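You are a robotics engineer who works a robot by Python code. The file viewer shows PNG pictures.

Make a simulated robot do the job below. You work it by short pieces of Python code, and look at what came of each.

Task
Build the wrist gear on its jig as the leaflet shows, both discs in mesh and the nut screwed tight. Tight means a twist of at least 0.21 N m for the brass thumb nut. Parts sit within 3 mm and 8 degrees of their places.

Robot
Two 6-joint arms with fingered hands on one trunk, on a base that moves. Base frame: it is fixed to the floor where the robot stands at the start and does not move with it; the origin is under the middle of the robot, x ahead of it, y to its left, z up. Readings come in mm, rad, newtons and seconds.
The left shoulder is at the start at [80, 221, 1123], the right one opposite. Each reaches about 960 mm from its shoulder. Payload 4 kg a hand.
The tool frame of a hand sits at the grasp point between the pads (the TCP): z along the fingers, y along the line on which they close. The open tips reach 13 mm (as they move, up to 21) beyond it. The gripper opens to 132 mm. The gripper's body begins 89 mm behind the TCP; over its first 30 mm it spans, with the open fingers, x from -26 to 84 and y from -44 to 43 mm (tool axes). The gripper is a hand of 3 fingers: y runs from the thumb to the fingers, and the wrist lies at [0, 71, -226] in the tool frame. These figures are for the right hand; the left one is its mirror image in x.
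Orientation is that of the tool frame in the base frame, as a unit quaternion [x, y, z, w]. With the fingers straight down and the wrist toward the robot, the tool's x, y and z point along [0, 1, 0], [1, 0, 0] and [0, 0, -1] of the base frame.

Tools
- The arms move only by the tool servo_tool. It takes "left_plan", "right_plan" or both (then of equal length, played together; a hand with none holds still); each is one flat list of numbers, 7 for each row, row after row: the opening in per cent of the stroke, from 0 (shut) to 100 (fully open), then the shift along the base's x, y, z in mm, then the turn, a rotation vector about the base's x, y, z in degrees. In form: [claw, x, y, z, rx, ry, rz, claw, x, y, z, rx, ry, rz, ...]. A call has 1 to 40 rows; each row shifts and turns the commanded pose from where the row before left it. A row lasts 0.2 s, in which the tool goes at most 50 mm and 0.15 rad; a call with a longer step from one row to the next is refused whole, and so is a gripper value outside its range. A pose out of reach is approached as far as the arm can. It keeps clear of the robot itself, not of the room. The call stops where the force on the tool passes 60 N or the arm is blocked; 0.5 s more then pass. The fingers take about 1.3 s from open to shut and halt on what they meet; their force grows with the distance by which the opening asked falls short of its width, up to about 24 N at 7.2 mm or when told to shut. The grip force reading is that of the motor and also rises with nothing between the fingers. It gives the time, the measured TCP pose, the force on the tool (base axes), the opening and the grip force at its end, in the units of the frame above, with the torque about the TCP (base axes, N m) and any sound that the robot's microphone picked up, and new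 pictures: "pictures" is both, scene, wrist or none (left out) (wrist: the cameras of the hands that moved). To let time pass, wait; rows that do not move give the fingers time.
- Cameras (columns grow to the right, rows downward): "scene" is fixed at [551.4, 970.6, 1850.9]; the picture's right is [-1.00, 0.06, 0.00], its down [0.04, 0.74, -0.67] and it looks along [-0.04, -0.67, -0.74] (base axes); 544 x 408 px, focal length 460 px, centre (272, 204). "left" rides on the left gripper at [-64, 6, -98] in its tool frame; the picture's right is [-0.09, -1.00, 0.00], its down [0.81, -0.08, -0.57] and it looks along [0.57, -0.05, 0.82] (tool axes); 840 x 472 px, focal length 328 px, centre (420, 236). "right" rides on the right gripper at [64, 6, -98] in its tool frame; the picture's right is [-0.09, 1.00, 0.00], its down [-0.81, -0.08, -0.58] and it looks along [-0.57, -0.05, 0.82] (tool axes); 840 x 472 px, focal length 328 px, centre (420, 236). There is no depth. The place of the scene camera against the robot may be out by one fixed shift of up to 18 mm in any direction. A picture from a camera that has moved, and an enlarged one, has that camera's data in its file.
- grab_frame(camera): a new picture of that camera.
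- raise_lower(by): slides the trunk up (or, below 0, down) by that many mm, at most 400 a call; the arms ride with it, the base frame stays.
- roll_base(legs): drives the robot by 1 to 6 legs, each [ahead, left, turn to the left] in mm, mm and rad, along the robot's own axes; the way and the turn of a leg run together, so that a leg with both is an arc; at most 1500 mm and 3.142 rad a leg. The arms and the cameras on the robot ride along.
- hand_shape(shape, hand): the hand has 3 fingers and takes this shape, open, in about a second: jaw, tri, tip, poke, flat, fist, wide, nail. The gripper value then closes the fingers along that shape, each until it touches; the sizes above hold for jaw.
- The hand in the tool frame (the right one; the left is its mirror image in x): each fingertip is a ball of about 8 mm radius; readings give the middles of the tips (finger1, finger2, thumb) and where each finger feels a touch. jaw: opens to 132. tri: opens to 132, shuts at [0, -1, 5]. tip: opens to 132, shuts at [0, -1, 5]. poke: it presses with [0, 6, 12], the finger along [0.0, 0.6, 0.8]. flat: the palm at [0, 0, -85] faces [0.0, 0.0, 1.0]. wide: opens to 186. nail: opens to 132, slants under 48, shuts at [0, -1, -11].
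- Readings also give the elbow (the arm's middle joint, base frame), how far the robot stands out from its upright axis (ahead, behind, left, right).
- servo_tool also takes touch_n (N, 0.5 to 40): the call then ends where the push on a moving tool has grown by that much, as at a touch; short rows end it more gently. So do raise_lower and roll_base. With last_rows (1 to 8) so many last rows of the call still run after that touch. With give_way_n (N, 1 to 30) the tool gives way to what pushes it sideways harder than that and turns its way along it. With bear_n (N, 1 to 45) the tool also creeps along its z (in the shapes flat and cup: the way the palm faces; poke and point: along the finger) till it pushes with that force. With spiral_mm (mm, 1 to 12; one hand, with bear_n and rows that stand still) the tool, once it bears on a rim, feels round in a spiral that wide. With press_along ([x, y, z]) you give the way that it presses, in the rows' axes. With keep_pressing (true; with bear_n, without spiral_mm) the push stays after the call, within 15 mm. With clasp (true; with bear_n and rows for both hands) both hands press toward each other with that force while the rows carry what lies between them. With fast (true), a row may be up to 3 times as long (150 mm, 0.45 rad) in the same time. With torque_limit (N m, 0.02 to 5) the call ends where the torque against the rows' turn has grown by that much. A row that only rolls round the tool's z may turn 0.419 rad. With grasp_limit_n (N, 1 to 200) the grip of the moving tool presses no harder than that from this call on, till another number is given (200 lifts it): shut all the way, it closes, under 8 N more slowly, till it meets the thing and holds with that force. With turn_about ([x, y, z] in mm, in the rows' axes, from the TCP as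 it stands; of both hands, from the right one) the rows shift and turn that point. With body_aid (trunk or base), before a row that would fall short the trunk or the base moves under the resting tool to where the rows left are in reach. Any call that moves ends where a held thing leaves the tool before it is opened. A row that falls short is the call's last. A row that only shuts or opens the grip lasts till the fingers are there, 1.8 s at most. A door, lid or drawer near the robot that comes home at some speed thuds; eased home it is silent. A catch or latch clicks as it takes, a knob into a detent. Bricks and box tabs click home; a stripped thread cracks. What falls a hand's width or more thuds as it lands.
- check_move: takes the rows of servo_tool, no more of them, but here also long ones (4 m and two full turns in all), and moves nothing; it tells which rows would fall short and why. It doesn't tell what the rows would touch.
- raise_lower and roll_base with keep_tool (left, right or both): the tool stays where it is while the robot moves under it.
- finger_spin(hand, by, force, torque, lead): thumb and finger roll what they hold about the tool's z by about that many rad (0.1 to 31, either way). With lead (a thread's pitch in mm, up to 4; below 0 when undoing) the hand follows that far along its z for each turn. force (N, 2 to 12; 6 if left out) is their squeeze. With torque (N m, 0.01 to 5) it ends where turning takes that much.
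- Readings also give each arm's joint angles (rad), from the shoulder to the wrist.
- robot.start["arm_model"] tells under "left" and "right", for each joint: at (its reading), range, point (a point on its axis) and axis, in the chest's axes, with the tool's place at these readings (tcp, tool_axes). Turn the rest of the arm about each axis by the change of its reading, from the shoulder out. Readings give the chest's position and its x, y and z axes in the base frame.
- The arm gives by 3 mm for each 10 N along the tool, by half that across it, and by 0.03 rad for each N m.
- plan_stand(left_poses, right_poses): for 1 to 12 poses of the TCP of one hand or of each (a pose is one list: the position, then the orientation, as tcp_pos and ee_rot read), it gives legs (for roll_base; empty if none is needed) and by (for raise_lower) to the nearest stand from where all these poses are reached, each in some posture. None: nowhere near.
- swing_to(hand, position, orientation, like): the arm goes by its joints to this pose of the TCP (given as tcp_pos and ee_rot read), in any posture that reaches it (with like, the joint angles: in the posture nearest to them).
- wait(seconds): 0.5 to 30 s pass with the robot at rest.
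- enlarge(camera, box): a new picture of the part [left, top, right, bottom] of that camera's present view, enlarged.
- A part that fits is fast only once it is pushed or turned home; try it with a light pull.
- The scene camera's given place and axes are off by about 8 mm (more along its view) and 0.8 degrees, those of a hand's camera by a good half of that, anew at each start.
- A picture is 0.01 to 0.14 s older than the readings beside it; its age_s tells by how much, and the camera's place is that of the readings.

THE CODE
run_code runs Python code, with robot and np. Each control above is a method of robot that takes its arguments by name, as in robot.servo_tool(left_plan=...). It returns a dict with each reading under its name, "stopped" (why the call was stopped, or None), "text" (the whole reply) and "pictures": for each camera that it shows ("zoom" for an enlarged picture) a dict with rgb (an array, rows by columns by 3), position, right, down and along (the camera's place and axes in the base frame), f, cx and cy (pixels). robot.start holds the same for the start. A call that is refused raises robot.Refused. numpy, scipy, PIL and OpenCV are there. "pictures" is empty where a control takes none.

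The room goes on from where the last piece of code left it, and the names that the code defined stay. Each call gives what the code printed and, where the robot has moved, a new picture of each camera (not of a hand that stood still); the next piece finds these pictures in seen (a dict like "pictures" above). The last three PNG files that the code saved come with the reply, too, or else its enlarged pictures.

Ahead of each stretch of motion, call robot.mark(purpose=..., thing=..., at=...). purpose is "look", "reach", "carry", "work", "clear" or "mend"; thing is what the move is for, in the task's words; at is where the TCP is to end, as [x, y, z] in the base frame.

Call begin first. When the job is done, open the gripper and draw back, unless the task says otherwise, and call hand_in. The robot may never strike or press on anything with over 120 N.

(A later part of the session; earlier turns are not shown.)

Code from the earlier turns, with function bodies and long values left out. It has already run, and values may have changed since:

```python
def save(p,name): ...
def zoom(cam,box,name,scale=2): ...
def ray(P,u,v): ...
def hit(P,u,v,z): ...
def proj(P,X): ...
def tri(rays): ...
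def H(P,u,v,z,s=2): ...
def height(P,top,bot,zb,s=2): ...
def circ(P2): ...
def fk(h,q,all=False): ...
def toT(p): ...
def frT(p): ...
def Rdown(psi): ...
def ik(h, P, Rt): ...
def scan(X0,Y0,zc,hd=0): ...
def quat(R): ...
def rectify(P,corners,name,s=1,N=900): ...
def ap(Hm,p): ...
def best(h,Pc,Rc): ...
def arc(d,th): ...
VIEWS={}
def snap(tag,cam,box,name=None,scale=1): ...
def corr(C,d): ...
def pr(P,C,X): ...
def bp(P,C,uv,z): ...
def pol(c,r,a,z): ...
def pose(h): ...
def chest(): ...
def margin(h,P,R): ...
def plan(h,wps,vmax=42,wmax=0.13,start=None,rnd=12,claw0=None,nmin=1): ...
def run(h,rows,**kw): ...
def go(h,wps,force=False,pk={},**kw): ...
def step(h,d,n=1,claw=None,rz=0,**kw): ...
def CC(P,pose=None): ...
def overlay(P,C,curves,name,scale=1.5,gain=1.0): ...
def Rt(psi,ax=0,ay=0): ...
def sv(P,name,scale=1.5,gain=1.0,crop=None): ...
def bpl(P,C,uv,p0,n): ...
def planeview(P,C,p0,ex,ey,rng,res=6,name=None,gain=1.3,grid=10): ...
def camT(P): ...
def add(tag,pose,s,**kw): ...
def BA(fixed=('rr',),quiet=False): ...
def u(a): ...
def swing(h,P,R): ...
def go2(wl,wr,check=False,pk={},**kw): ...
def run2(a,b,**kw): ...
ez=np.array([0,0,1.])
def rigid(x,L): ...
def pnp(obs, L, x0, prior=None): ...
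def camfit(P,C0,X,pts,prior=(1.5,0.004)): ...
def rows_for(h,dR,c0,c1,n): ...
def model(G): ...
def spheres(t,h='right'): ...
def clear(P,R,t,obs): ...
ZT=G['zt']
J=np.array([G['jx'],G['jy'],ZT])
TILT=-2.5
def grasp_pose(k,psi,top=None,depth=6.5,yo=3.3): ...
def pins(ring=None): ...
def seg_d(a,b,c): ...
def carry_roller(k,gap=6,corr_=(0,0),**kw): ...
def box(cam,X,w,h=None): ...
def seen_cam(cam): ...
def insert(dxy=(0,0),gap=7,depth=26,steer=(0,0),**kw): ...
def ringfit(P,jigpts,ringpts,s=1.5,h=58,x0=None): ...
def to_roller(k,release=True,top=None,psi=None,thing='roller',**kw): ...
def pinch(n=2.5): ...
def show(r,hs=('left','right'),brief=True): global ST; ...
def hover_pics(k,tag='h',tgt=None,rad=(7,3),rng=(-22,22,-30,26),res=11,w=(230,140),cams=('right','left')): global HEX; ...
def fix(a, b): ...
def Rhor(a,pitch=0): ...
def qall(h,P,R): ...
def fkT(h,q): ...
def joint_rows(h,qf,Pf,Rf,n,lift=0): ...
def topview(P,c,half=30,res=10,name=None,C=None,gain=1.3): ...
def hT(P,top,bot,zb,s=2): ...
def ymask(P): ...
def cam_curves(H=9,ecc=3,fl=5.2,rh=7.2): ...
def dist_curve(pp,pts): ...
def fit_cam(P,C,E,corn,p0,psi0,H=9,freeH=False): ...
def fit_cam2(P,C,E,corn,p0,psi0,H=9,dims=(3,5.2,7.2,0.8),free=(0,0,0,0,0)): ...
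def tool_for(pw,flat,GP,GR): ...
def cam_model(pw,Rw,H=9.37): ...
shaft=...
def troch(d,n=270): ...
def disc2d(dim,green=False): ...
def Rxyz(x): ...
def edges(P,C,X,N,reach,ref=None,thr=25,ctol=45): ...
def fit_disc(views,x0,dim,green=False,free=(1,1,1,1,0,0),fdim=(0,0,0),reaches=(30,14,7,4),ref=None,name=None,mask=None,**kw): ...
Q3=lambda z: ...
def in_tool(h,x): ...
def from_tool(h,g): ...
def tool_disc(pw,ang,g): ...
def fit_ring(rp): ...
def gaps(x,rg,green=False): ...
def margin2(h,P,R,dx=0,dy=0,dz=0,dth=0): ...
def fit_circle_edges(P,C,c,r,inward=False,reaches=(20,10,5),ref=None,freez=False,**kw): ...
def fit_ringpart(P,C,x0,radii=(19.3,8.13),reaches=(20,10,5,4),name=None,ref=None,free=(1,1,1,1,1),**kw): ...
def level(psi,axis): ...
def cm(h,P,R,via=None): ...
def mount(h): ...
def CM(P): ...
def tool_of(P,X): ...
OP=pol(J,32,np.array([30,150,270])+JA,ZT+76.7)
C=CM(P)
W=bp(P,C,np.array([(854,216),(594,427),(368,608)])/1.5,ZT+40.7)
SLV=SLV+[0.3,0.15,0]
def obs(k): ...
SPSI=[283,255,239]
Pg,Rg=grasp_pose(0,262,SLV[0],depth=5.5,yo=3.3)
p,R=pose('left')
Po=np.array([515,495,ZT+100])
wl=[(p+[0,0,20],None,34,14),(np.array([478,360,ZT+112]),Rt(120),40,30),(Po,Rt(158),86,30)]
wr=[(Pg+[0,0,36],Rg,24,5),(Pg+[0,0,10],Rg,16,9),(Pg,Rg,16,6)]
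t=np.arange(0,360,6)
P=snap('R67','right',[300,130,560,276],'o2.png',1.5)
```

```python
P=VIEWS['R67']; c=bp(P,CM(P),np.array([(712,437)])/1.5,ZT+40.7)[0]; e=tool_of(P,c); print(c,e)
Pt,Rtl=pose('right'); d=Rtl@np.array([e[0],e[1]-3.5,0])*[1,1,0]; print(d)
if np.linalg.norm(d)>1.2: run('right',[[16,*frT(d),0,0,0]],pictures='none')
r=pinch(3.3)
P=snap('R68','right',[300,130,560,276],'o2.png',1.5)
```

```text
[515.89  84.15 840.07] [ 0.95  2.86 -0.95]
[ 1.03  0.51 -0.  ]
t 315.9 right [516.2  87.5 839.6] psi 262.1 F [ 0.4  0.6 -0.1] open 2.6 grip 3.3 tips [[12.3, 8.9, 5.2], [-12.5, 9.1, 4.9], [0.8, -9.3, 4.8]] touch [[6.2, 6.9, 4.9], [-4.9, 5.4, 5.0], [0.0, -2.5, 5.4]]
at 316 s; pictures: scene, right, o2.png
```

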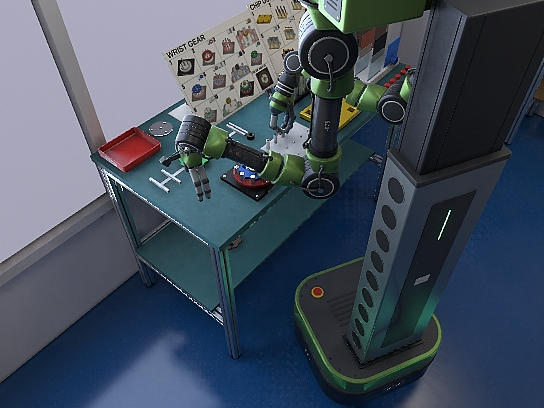

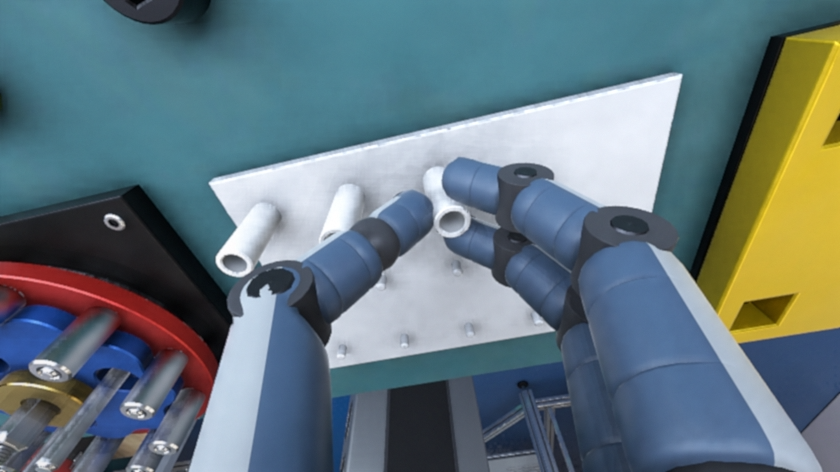

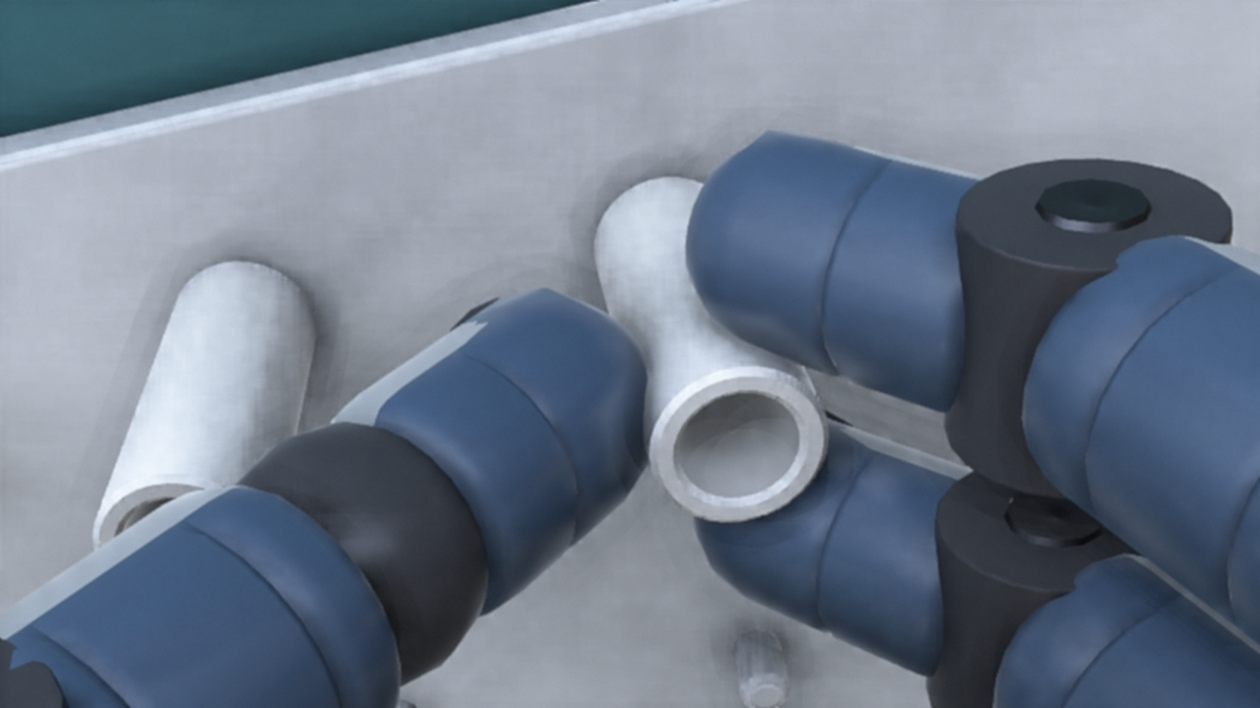

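```python
HS=np.array([0,4.0,5.0]); SB=30.3
def carry_sleeve(k,gap=6,tilt=TILT,corr_=(0,0)):
    R=Rt(SPSI[k],tilt); Ph=OP[k]+[corr_[0],corr_[1],gap+SB]-R@HS; p,_=pose('right')
    over=seg_d(p,Ph,J)<22 or k==1; zc=Ph[2]+(13 if over else 6); dirn=(Ph-p)*[1,1,0]; L=np.linalg.norm(dirn); dirn/=L
    w=[(p+20*ez,None,0,12),(p+48*ez,None,0,22),(np.array([*(p+dirn*min(45,L/3))[:2],zc]),None,0,32),(np.array([*Ph[:2],zc]),R,0,32),(Ph,None,0,8)]
    rows,m=plan('right',w); t_=robot.check_move(right_plan=rows.ravel().tolist())['text']; assert m>0.02 and t_.startswith('every'),t_
    robot.mark(purpose='carry',thing='white sleeve',at=frT(Ph-[0,0,gap+42]).tolist())
    return run('right',rows)
r=carry_sleeve(0)
hover_pics(0,tgt=OP[0],rad=(6.4,4),rng=(-22,22,-44,18),w=(260,130))
```

```text
t 318.9 right [489.7 315.1 915.2] psi 282.7 F [ 0.3 -0.6 -0.5] open 2.9 grip 3.9 tips [[12.3, 8.9, 5.2], [-12.6, 8.1, 4.6], [0.3, -11.3, 4.2]] touch [[6.3, 6.4, 5.6], [-5.0, 6.2, 5.1], [0.7, -3.1, 5.7]]
right picture right = bench [-0.37  0.93]
left picture right = bench [-0.99  0.16]
at 319 s; pictures: scene, right, hover.png
```

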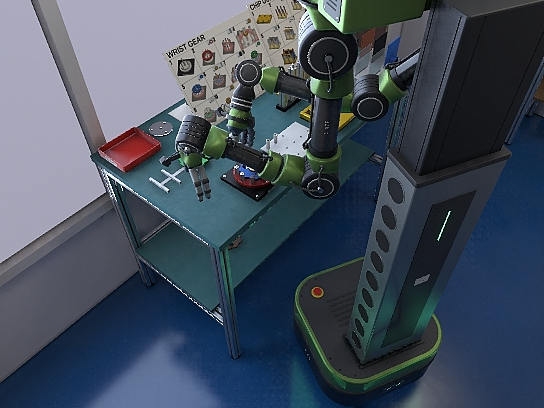

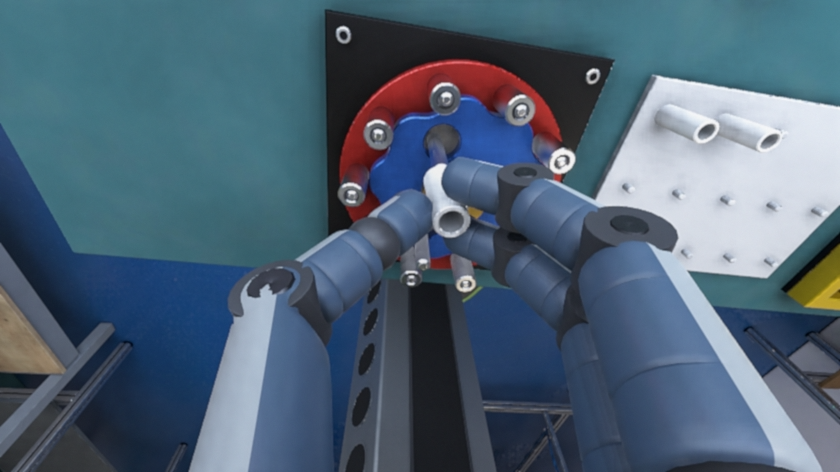

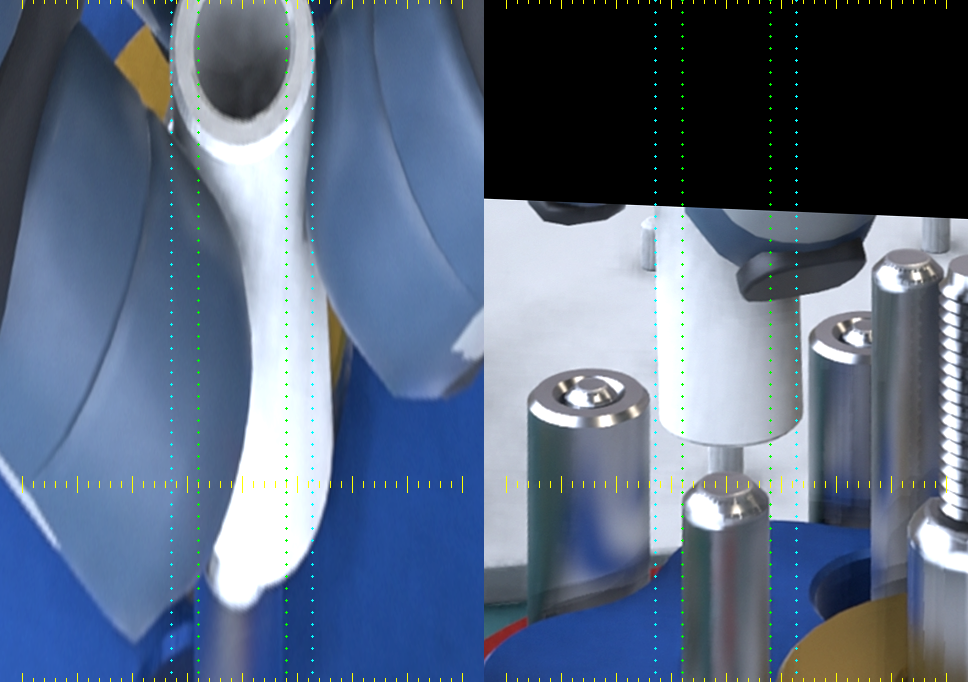

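```python
def insert_sleeve(dxy,rot=(0,0),gap=6.8,zb=64.0,steer=(0,0)):
    p,R=pose('right'); total=(p[2]-5.0)-(ZT+zb); rv=R@np.array([rot[0],rot[1],0.]); g=gap-2.5
    rows=[[0,*frT([dxy[0]*.7,dxy[1]*.7,-g*0.5]),*frT(rv*.7)],[0,*frT([dxy[0]*.3,dxy[1]*.3,-g*0.5]),*frT(rv*.3)]]+[[0,0,0,-z,0,0,0] for z in (2,2,2,3)]
    rest=total-g-9-7; n=int(np.ceil(rest/5))
    rows+=[[0,*frT([steer[0]/n,steer[1]/n,-rest/n]),0,0,0]]*n+[[0,0,0,-z,0,0,0] for z in (3,2,2)]
    return run('right',rows,touch_n=3)
r=insert_sleeve(fix(0.2,0.4),rot=(-3,0),steer=(0.1,-0.4))
P=snap('L69','left',box('left',np.array([J[0],J[1],ZT+55]),170),'o1.png',1.5)
P=snap('R69','right',[290,110,570,268],'o2.png',1.5)
```

```text
t 322.3 right [490.3 313.8 869.1] psi 282.7 F [-2.2  0.1  0. ] open 3.0 grip 3.2 tips [[12.3, 8.9, 5.2], [-12.6, 8.1, 4.6], [0.3, -11.3, 4.2]] touch [[4.6, 6.5, 5.5], [-5.6, 6.4, 5.0], [-0.6, -3.5, 5.3]]
at 322 s; pictures: scene, right, o1.png, o2.png
```

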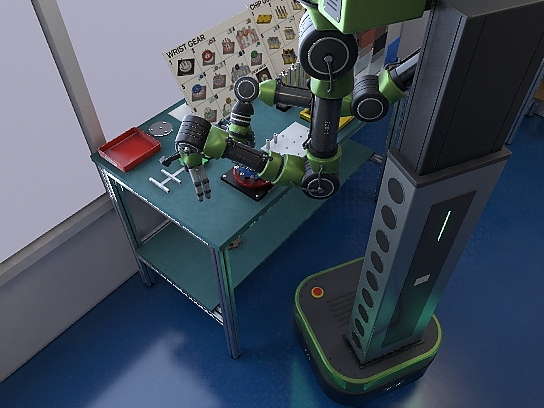

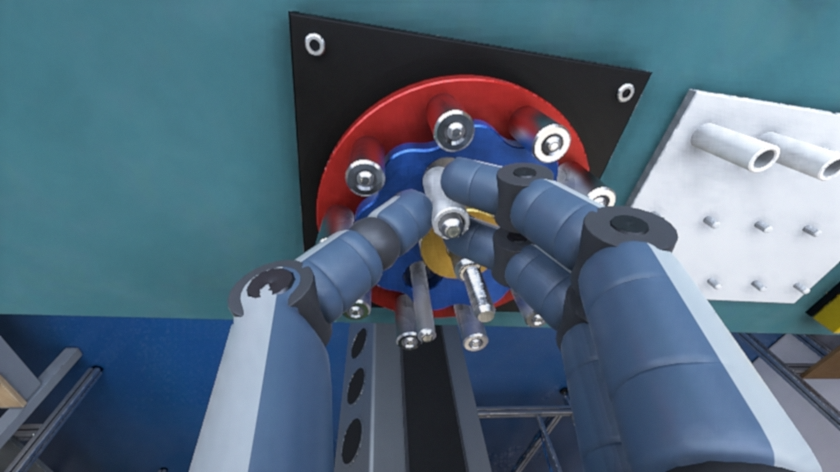

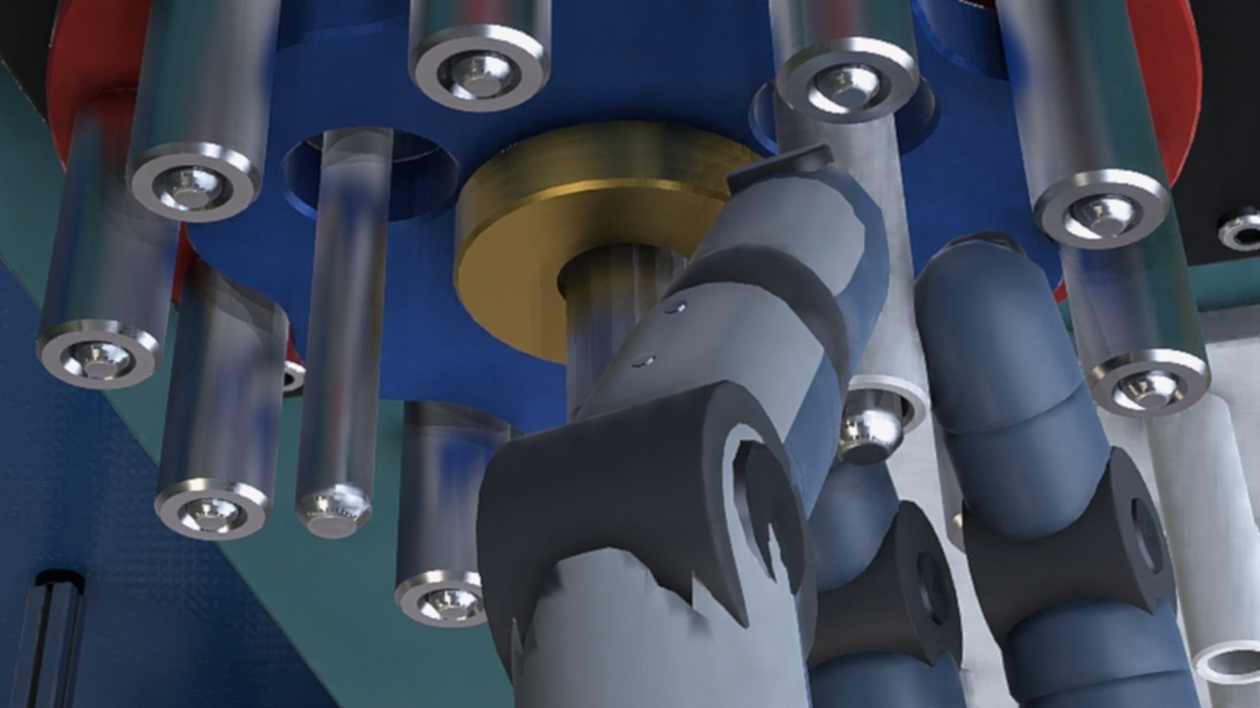

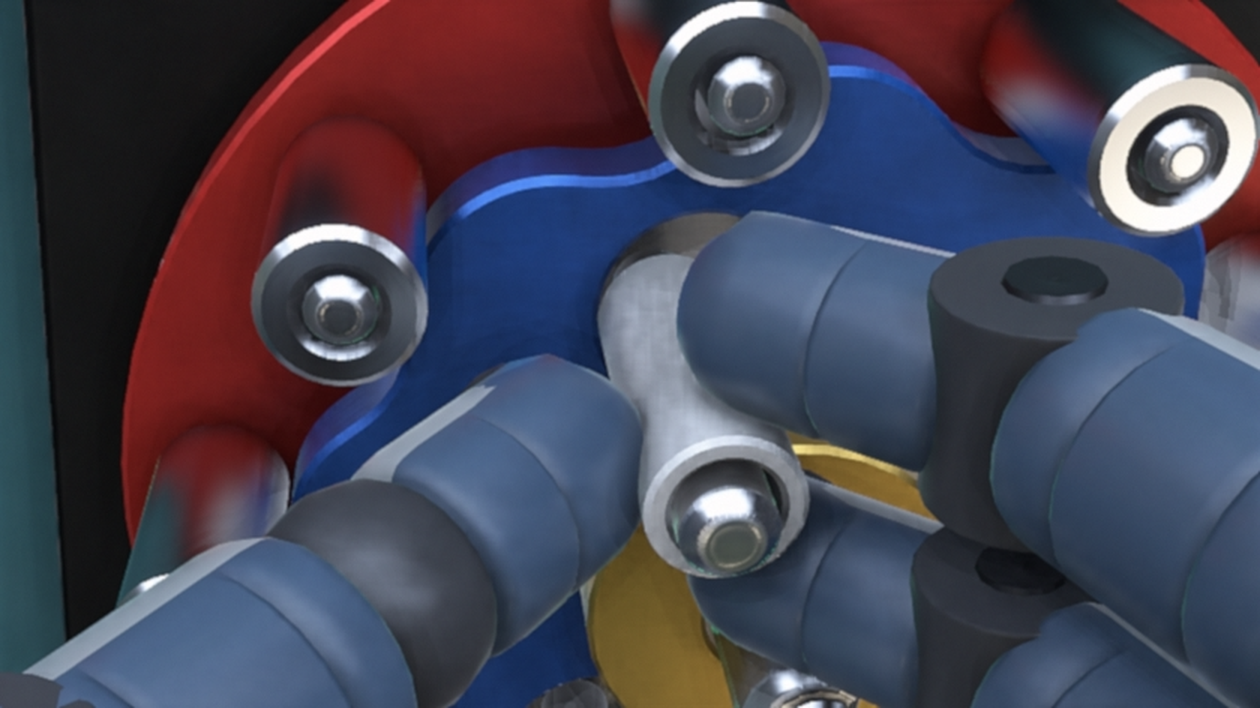

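```python
p,R=pose('right'); robot.mark(purpose='clear',thing='white sleeve',at=frT(p+35*ez).tolist())
r=run('right',[[11,0,0,0,0,0,0]],pictures='none')
P=snap('L70','left',box('left',np.array([J[0],J[1],ZT+55]),170)); t=np.arange(0,360,15); overlay(P,CM(P),[np.concatenate([pol(o,6,t,ZT+64) for o in OP])]+shaft,'o1.png')
P=snap('R70','right',[290,110,570,268],'o2.png',1.5)
```

```text
t 323.2 right [491.3 314.  869.8] psi 282.7 F [-0.5  1.   0.2] open 15.5 grip 0.1
at 323 s; pictures: scene, right, o1.png, o2.png
```

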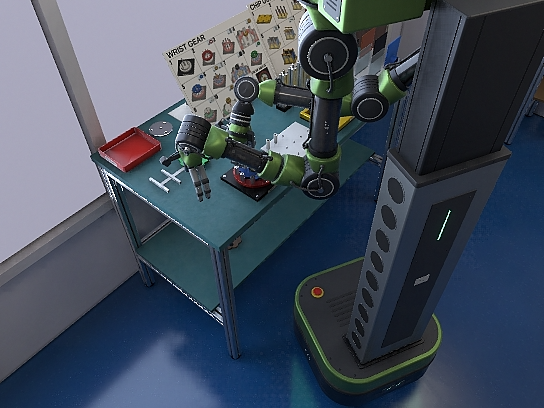

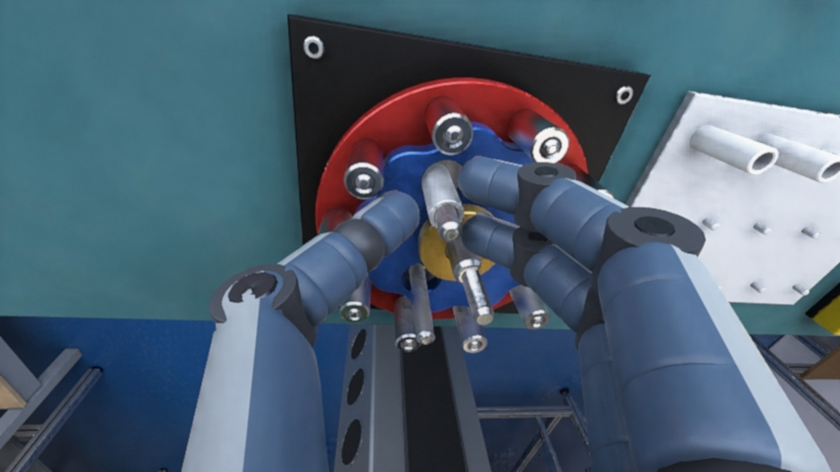

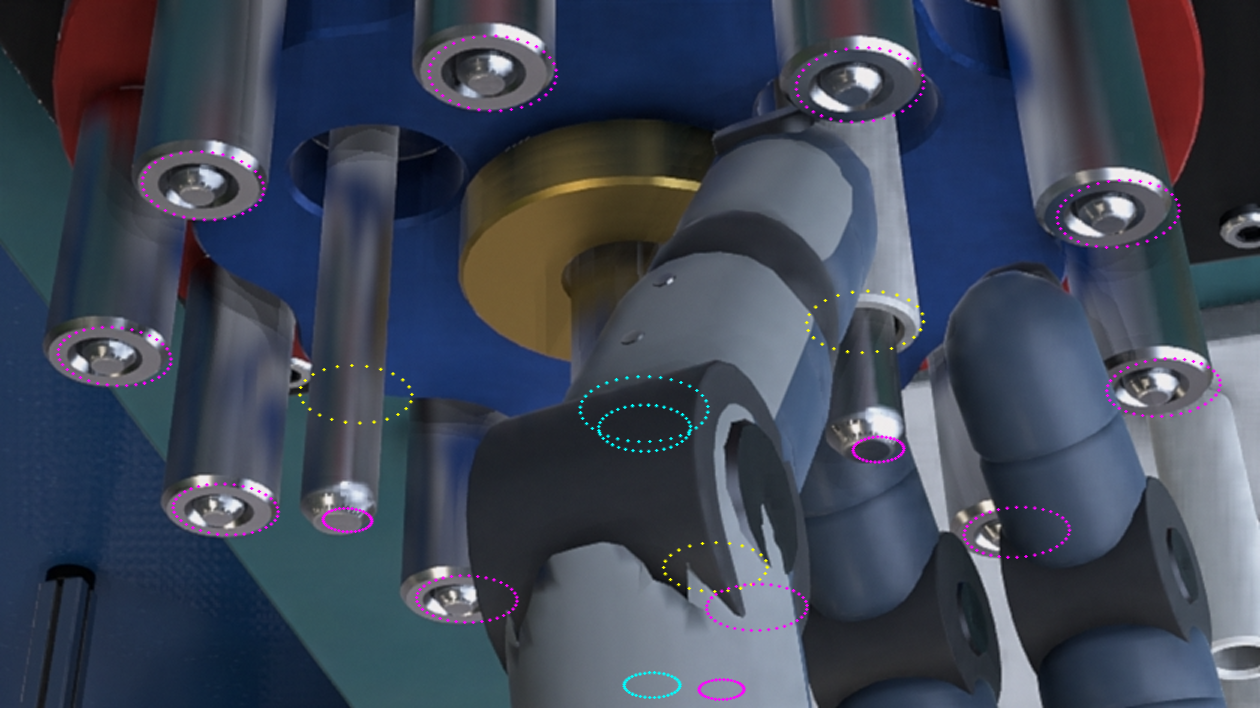

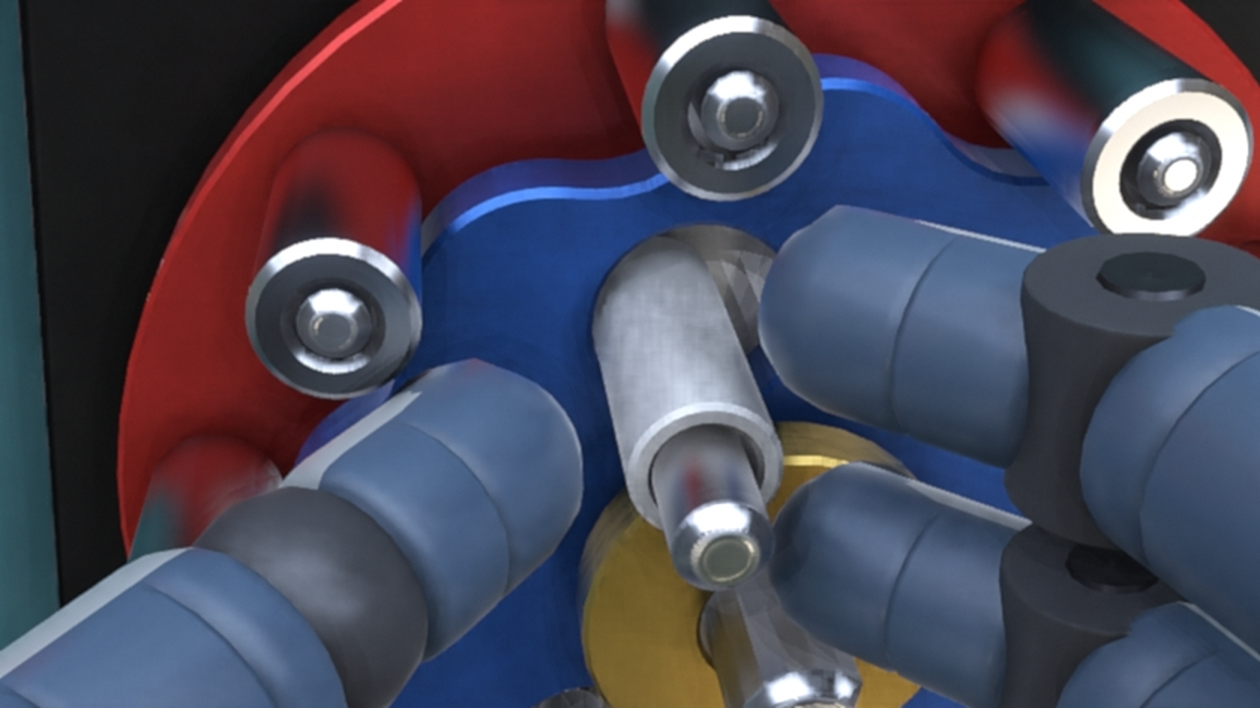

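```python
def to_sleeve(i,psi):
    Pg,Rg=grasp_pose(0,psi,SLV[i],depth=5.5,yo=4.4); p,R=pose('right'); zc=ZT+110; dirn=(Pg-p)*[1,1,0]; dirn/=np.linalg.norm(dirn)
    robot.mark(purpose='reach',thing='white sleeve',at=frT(Pg).tolist())
    r=go('right',[(np.array([*p[:2],ZT+100]),None,11,16),(np.array([*(p+dirn*25)[:2],zc]),None,13,28),(np.array([*(Pg-dirn*22)[:2],zc-8]),Rg,16,38),(Pg+26*ez,None,16,22),(Pg+8*ez,None,16,13),(Pg,None,16,6)],pictures='none')
    e=pose('right')[0]-Pg; print('err',e)
    return r,e
r,e=to_sleeve(2,255)
P=snap('R71','right',[300,130,560,276],'o2.png',1.5)
def sleeve_top(P):
    im=P['rgb']; c0=pr(P,CM(P),pose('right')[0]+pose('right')[1]@[0,3.5,-0.9])[0]; return c0*1.5
print(sleeve_top(P))
```

```text
t 326.4 right [517.9 169.6 838.9] psi 255.3 F [0.6 0.2 0.3] open 20.5 grip 0.0
err [-0.64  0.66  0.35]
[721.37 447.07]
at 326 s; pictures: scene, right, o2.png
```

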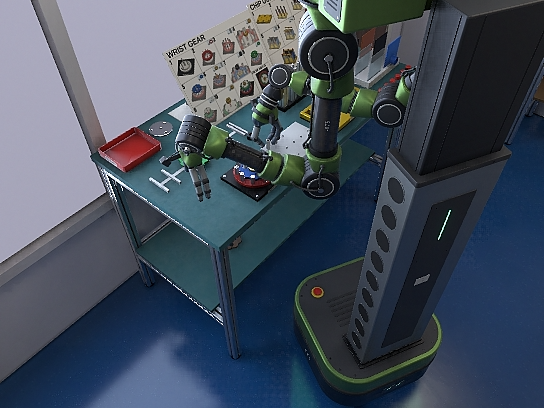

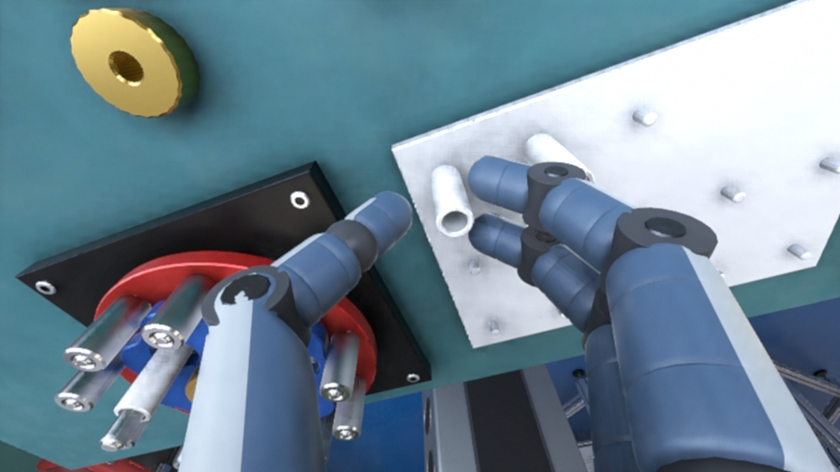

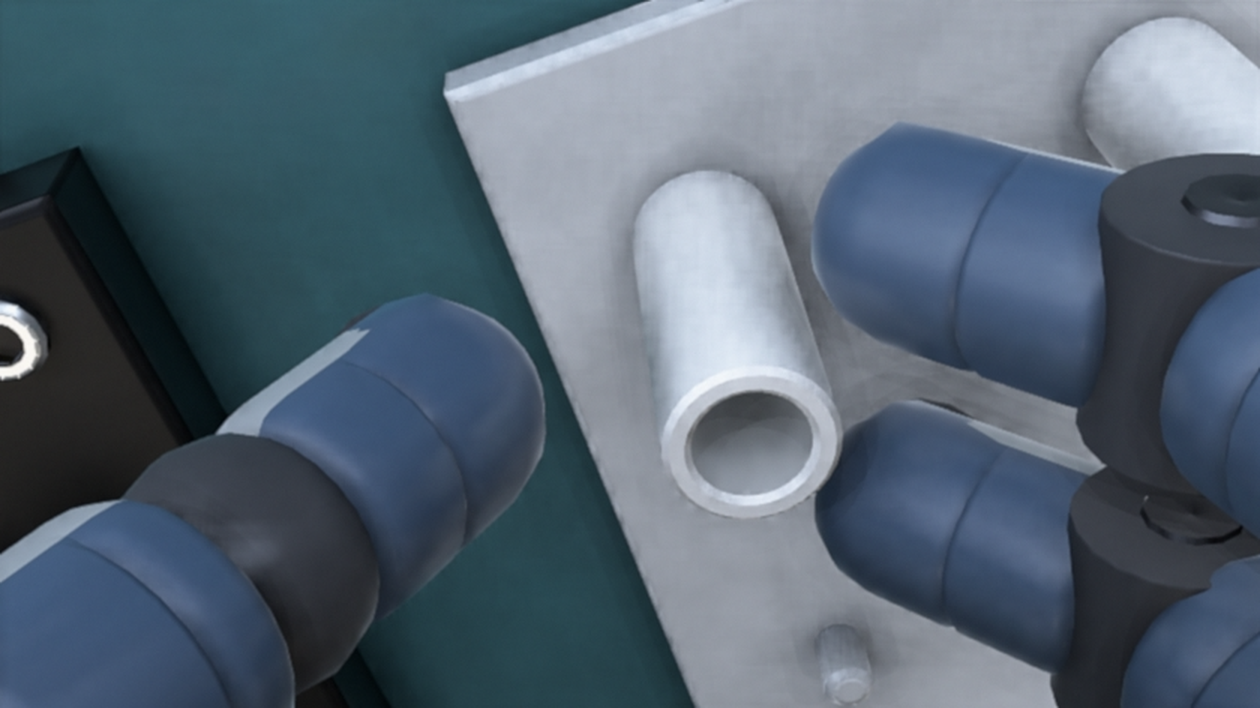

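```python
snap('R71nut','right',[30,0,250,124]); SB=28.3
r=pinch(3.3)
r=carry_sleeve(1)
hover_pics(1,tgt=OP[1],rad=(6.4,4),rng=(-22,22,-44,18),w=(260,130))
```

```text
t 327.8 right [517.8 169.8 838.6] psi 255.3 F [-0.8 -1.2 -0.7] open 1.4 grip 3.3 tips [[12.0, 10.0, 4.5], [-11.9, 9.7, 5.8], [0.7, -9.8, 3.5]] touch [[5.6, 6.8, 4.9], [-5.5, 6.8, 5.1], [0.2, -1.9, 4.4]]
t 330.7 right [436.8 314.6 913.9] psi 255.3 F [ 0.3 -0.3  0.3] open 0.5 grip 3.1 tips [[11.7, 10.2, 5.5], [-12.0, 8.8, 6.4], [0.7, -9.8, 3.5]] touch [[6.5, 7.6, 5.3], [-5.9, 6.8, 5.2], [-0.3, -2.0, 5.4]]
right picture right = bench [0.12 0.99]
left picture right = bench [-0.93  0.36]
at 331 s; pictures: scene, right, hover.png
```

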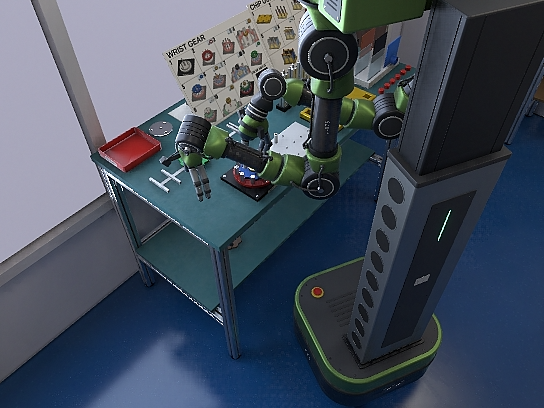

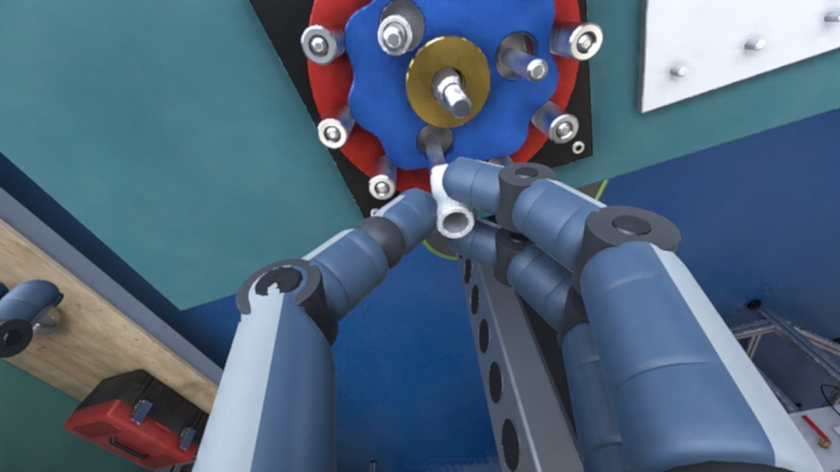

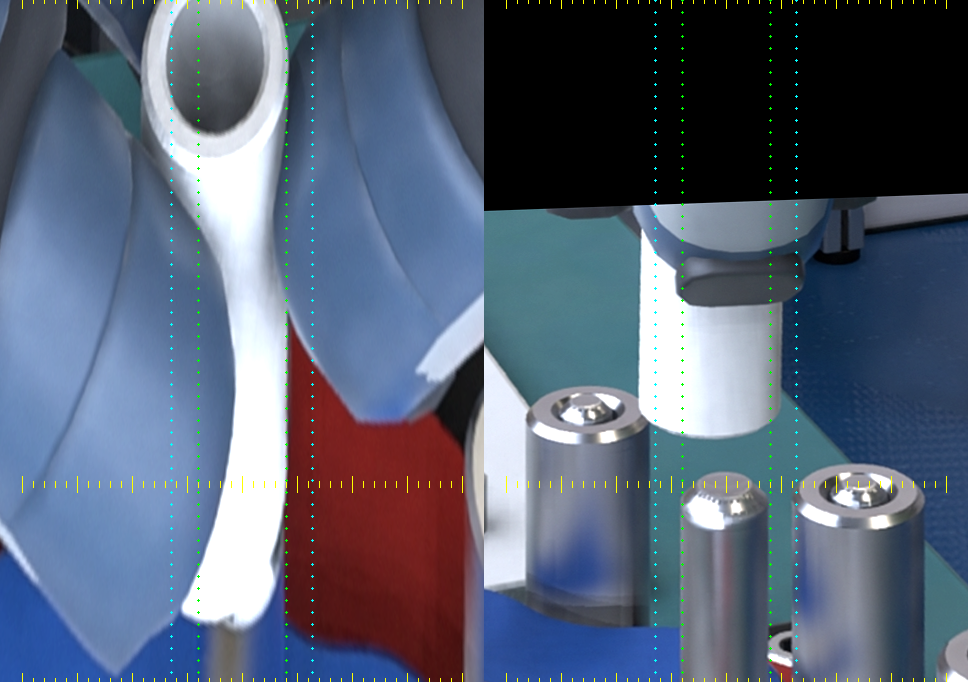

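```python
r=insert_sleeve(fix(-2.2,-1.3),gap=7.4,zb=63.5)
ok=r['stopped'] is None
if ok:
    p,R=pose('right'); robot.mark(purpose='clear',thing='white sleeve',at=frT(p+35*ez).tolist())
    r=run('right',[[11,0,0,0,0,0,0]],pictures='none')
P=snap('L72','left',box('left',np.array([J[0],J[1],ZT+55]),170)); t=np.arange(0,360,15); overlay(P,CM(P),[np.concatenate([pol(o,6,t,ZT+64) for o in OP])]+shaft,'o1.png')
P=snap('R72','right',[290,110,570,268]); overlay(P,CM(P),[np.concatenate([pol(o,6,t,ZT+64) for o in OP])]+shaft,'o2.png')
```

```text
t 334.3 right [435.3 316.9 867.7] psi 255.3 F [-0.5  0.4  0.1] open 0.5 grip 3.5 tips [[11.7, 10.2, 5.5], [-12.5, 8.9, 4.9], [0.7, -9.8, 3.5]] touch [[6.4, 7.4, 5.0], [-6.1, 6.6, 4.3], [0.3, -2.6, 4.6]]
t 335.3 right [435.3 317.1 867.7] psi 255.3 F [1.1 0.2 0.5] open 15.0 grip 0.0
at 335 s; pictures: scene, right, o1.png, o2.png
```

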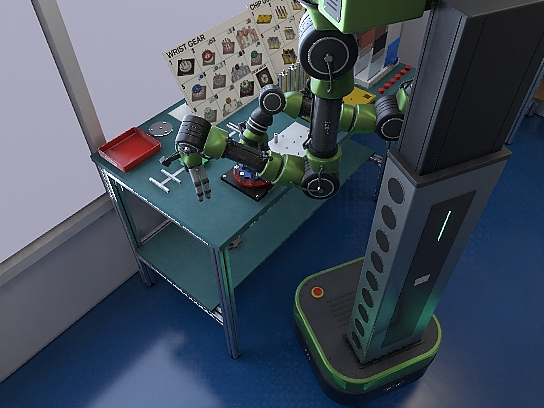

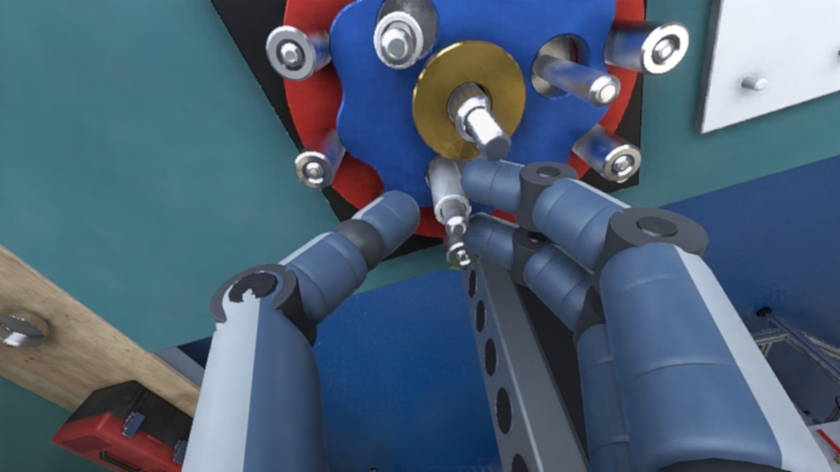

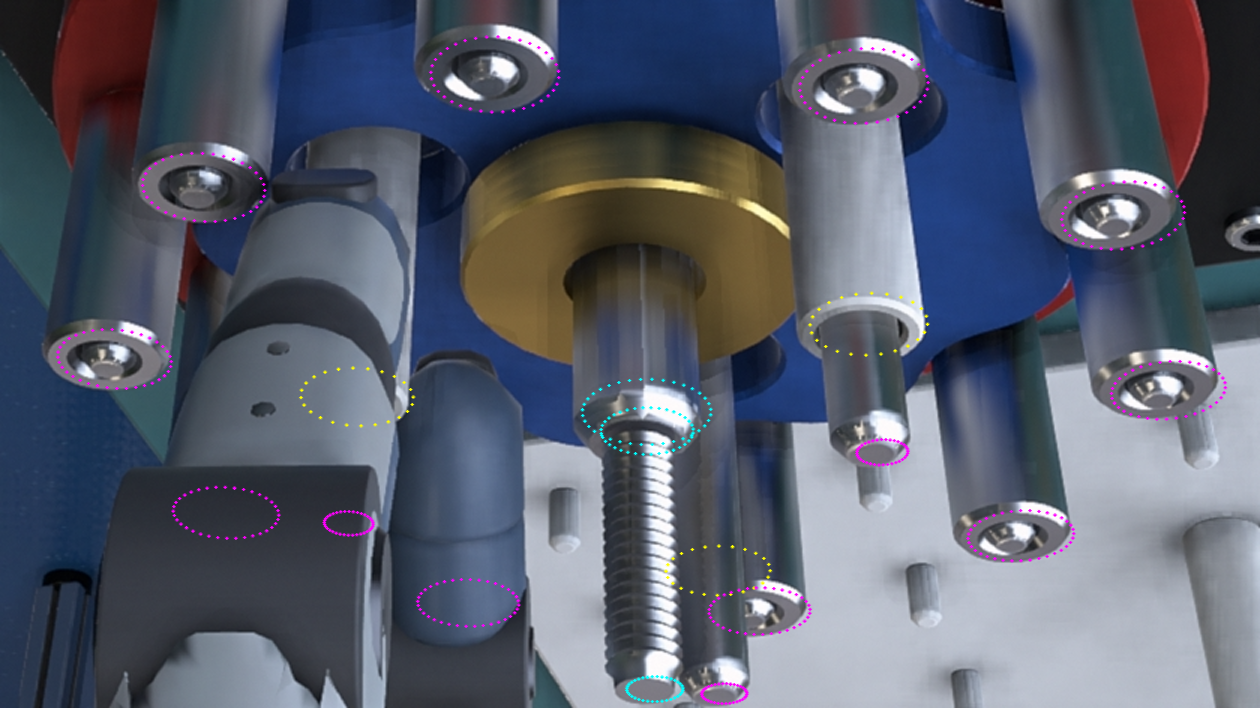

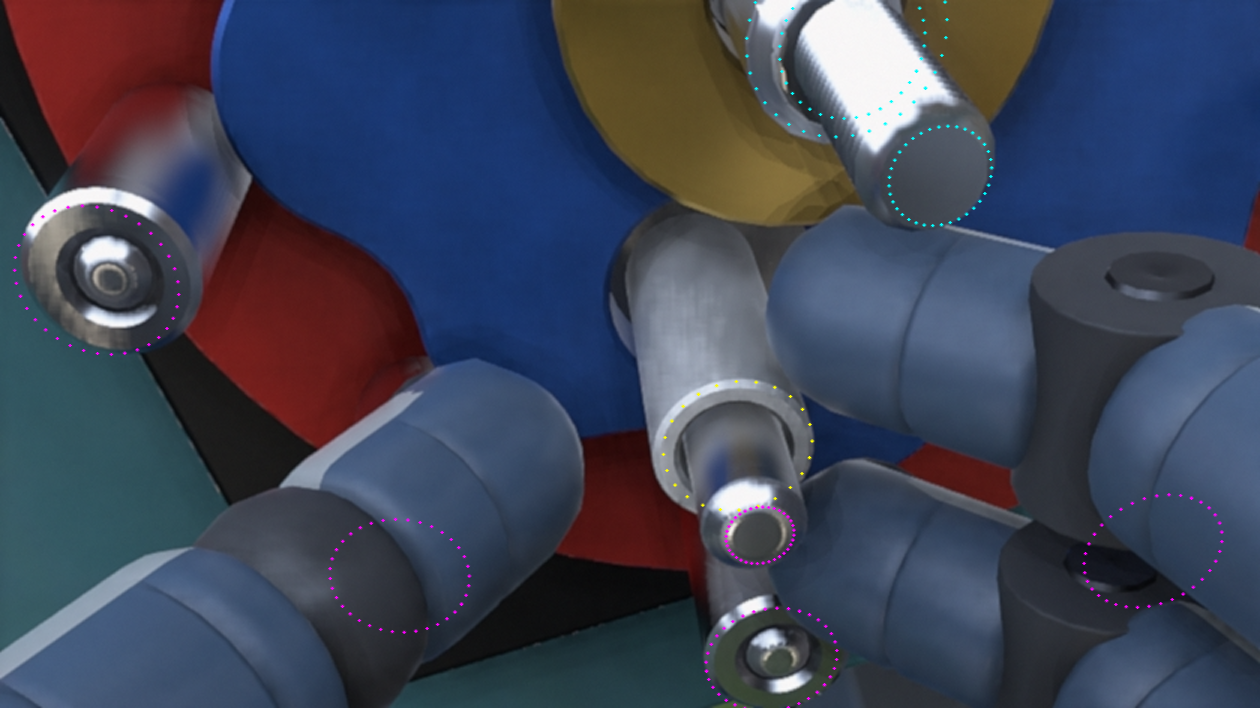

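```python
def to_sleeve(i,psi):
    Pg,Rg=grasp_pose(0,psi,SLV[i],depth=5.5,yo=4.4); p,R=pose('right'); zc=ZT+115; dirn=(Pg-p)*[1,1,0]; dirn/=np.linalg.norm(dirn)
    robot.mark(purpose='reach',thing='white sleeve',at=frT(Pg).tolist())
    r=go('right',[(np.array([*p[:2],ZT+107]),None,11,16),(np.array([*(p+dirn*25)[:2],zc]),None,13,28),(np.array([*(p+dirn*95)[:2],zc]),None,15,38),(np.array([*(Pg-dirn*22)[:2],zc-25]),Rg,16,38),(Pg+26*ez,None,16,22),(Pg+8*ez,None,16,13),(Pg,None,16,6)],pictures='none')
    e=pose('right')[0]-Pg; print('err',e)
    return r,e
r,e=to_sleeve(1,245)
P=snap('R73','right',[300,130,560,276],'o2.png',1.0)
if np.linalg.norm(e)<2.5:
    r=pinch(3.3)
    r=carry_sleeve(2)
    hover_pics(2,tgt=OP[2],rad=(6.4,4),rng=(-22,22,-44,18),w=(260,130))
```

```text
t 338.3 right [518.4 128.3 838.7] psi 244.8 F [ 0.2  0.3 -0.2] open 20.8 grip 0.1
err [-0.33 -0.53  0.15]
t 339.7 right [518.4 128.3 838.6] psi 244.8 F [-0.2 -0.2  0.1] open 1.5 grip 3.3 tips [[12.4, 10.3, 5.2], [-12.4, 7.1, 5.4], [0.4, -10.2, 4.2]] touch [[6.0, 6.2, 4.8], [-5.4, 6.8, 5.4], [1.6, -2.5, 4.4]]
t 342.1 right [465.1 266.2 916.5] psi 239.2 F [-1.1  0.2  0.5] open 0.7 grip 3.6 tips [[12.4, 10.3, 5.2], [-11.8, 7.3, 6.1], [0.4, -10.2, 4.2]] touch [[6.1, 6.9, 4.9], [-4.4, 6.0, 6.0], [1.1, -2.8, 4.9]]
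right picture right = bench [0.38 0.93]
left picture right = bench [-0.97  0.23]
at 342 s; pictures: scene, right, o2.png, hover.png
```

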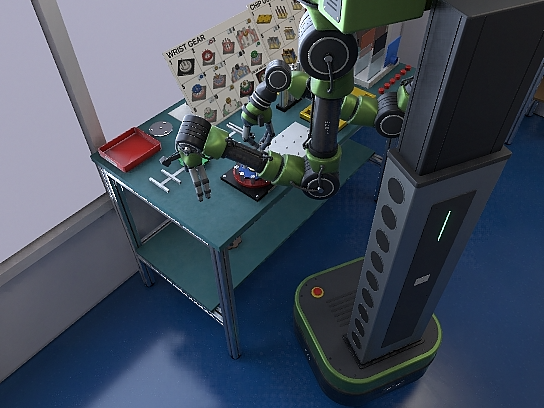

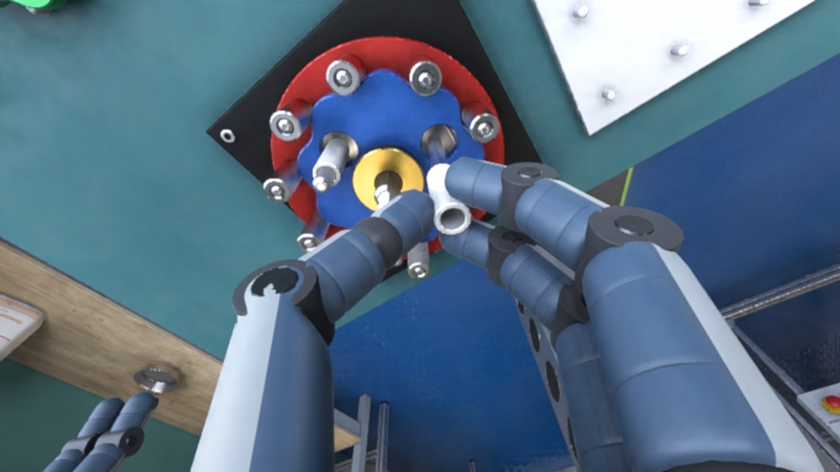

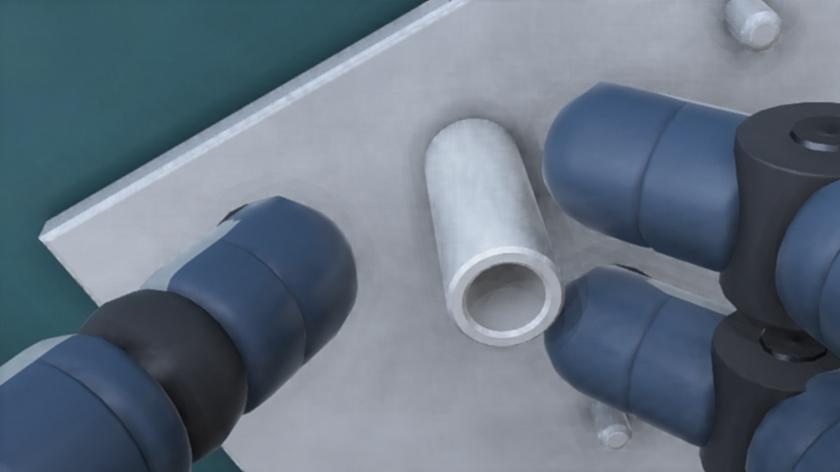

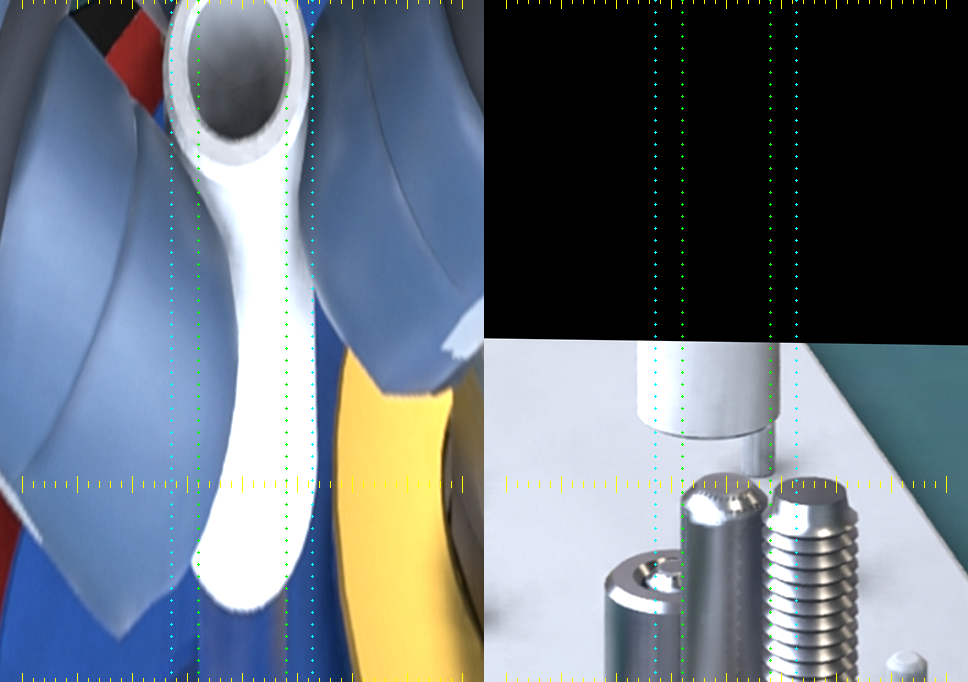

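```python
r=insert_sleeve(fix(-0.4,-1.4),rot=(-1,0),gap=7.2,zb=65.8)
p,R=pose('right'); robot.mark(purpose='clear',thing='white sleeve',at=frT(p+35*ez).tolist())
if p[2]<ZT+75: r=run('right',[[10,0,0,0,0,0,0]],pictures='none')
P=snap('L74','left',box('left',np.array([J[0],J[1],ZT+55]),170)); t=np.arange(0,360,15); overlay(P,CM(P),[np.concatenate([pol(o,6,t,ZT+64) for o in OP])]+shaft,'o1.png')
P=snap('R74','right',[290,110,570,268]); overlay(P,CM(P),[np.concatenate([pol(o,6,t,ZT+64) for o in OP])]+shaft,'o2.png')
sv(VIEWS['R42cam'],'o3.png',1.5,2.5)
```

```text
t 345.6 right [465.  267.4 869.8] psi 238.8 F [-0.4 -1.2 -0.2] open 0.7 grip 3.3 tips [[12.4, 10.3, 5.2], [-11.8, 7.3, 6.1], [0.4, -10.2, 4.2]] touch [[6.6, 7.1, 5.0], [-4.9, 6.7, 5.7], [0.8, -2.9, 5.3]]
t 346.8 right [465.  267.5 869.7] psi 238.8 F [ 1.2 -0.5  0. ] open 12.4 grip 0.0
at 347 s; pictures: scene, right, o1.png, o2.png, o3.png
```

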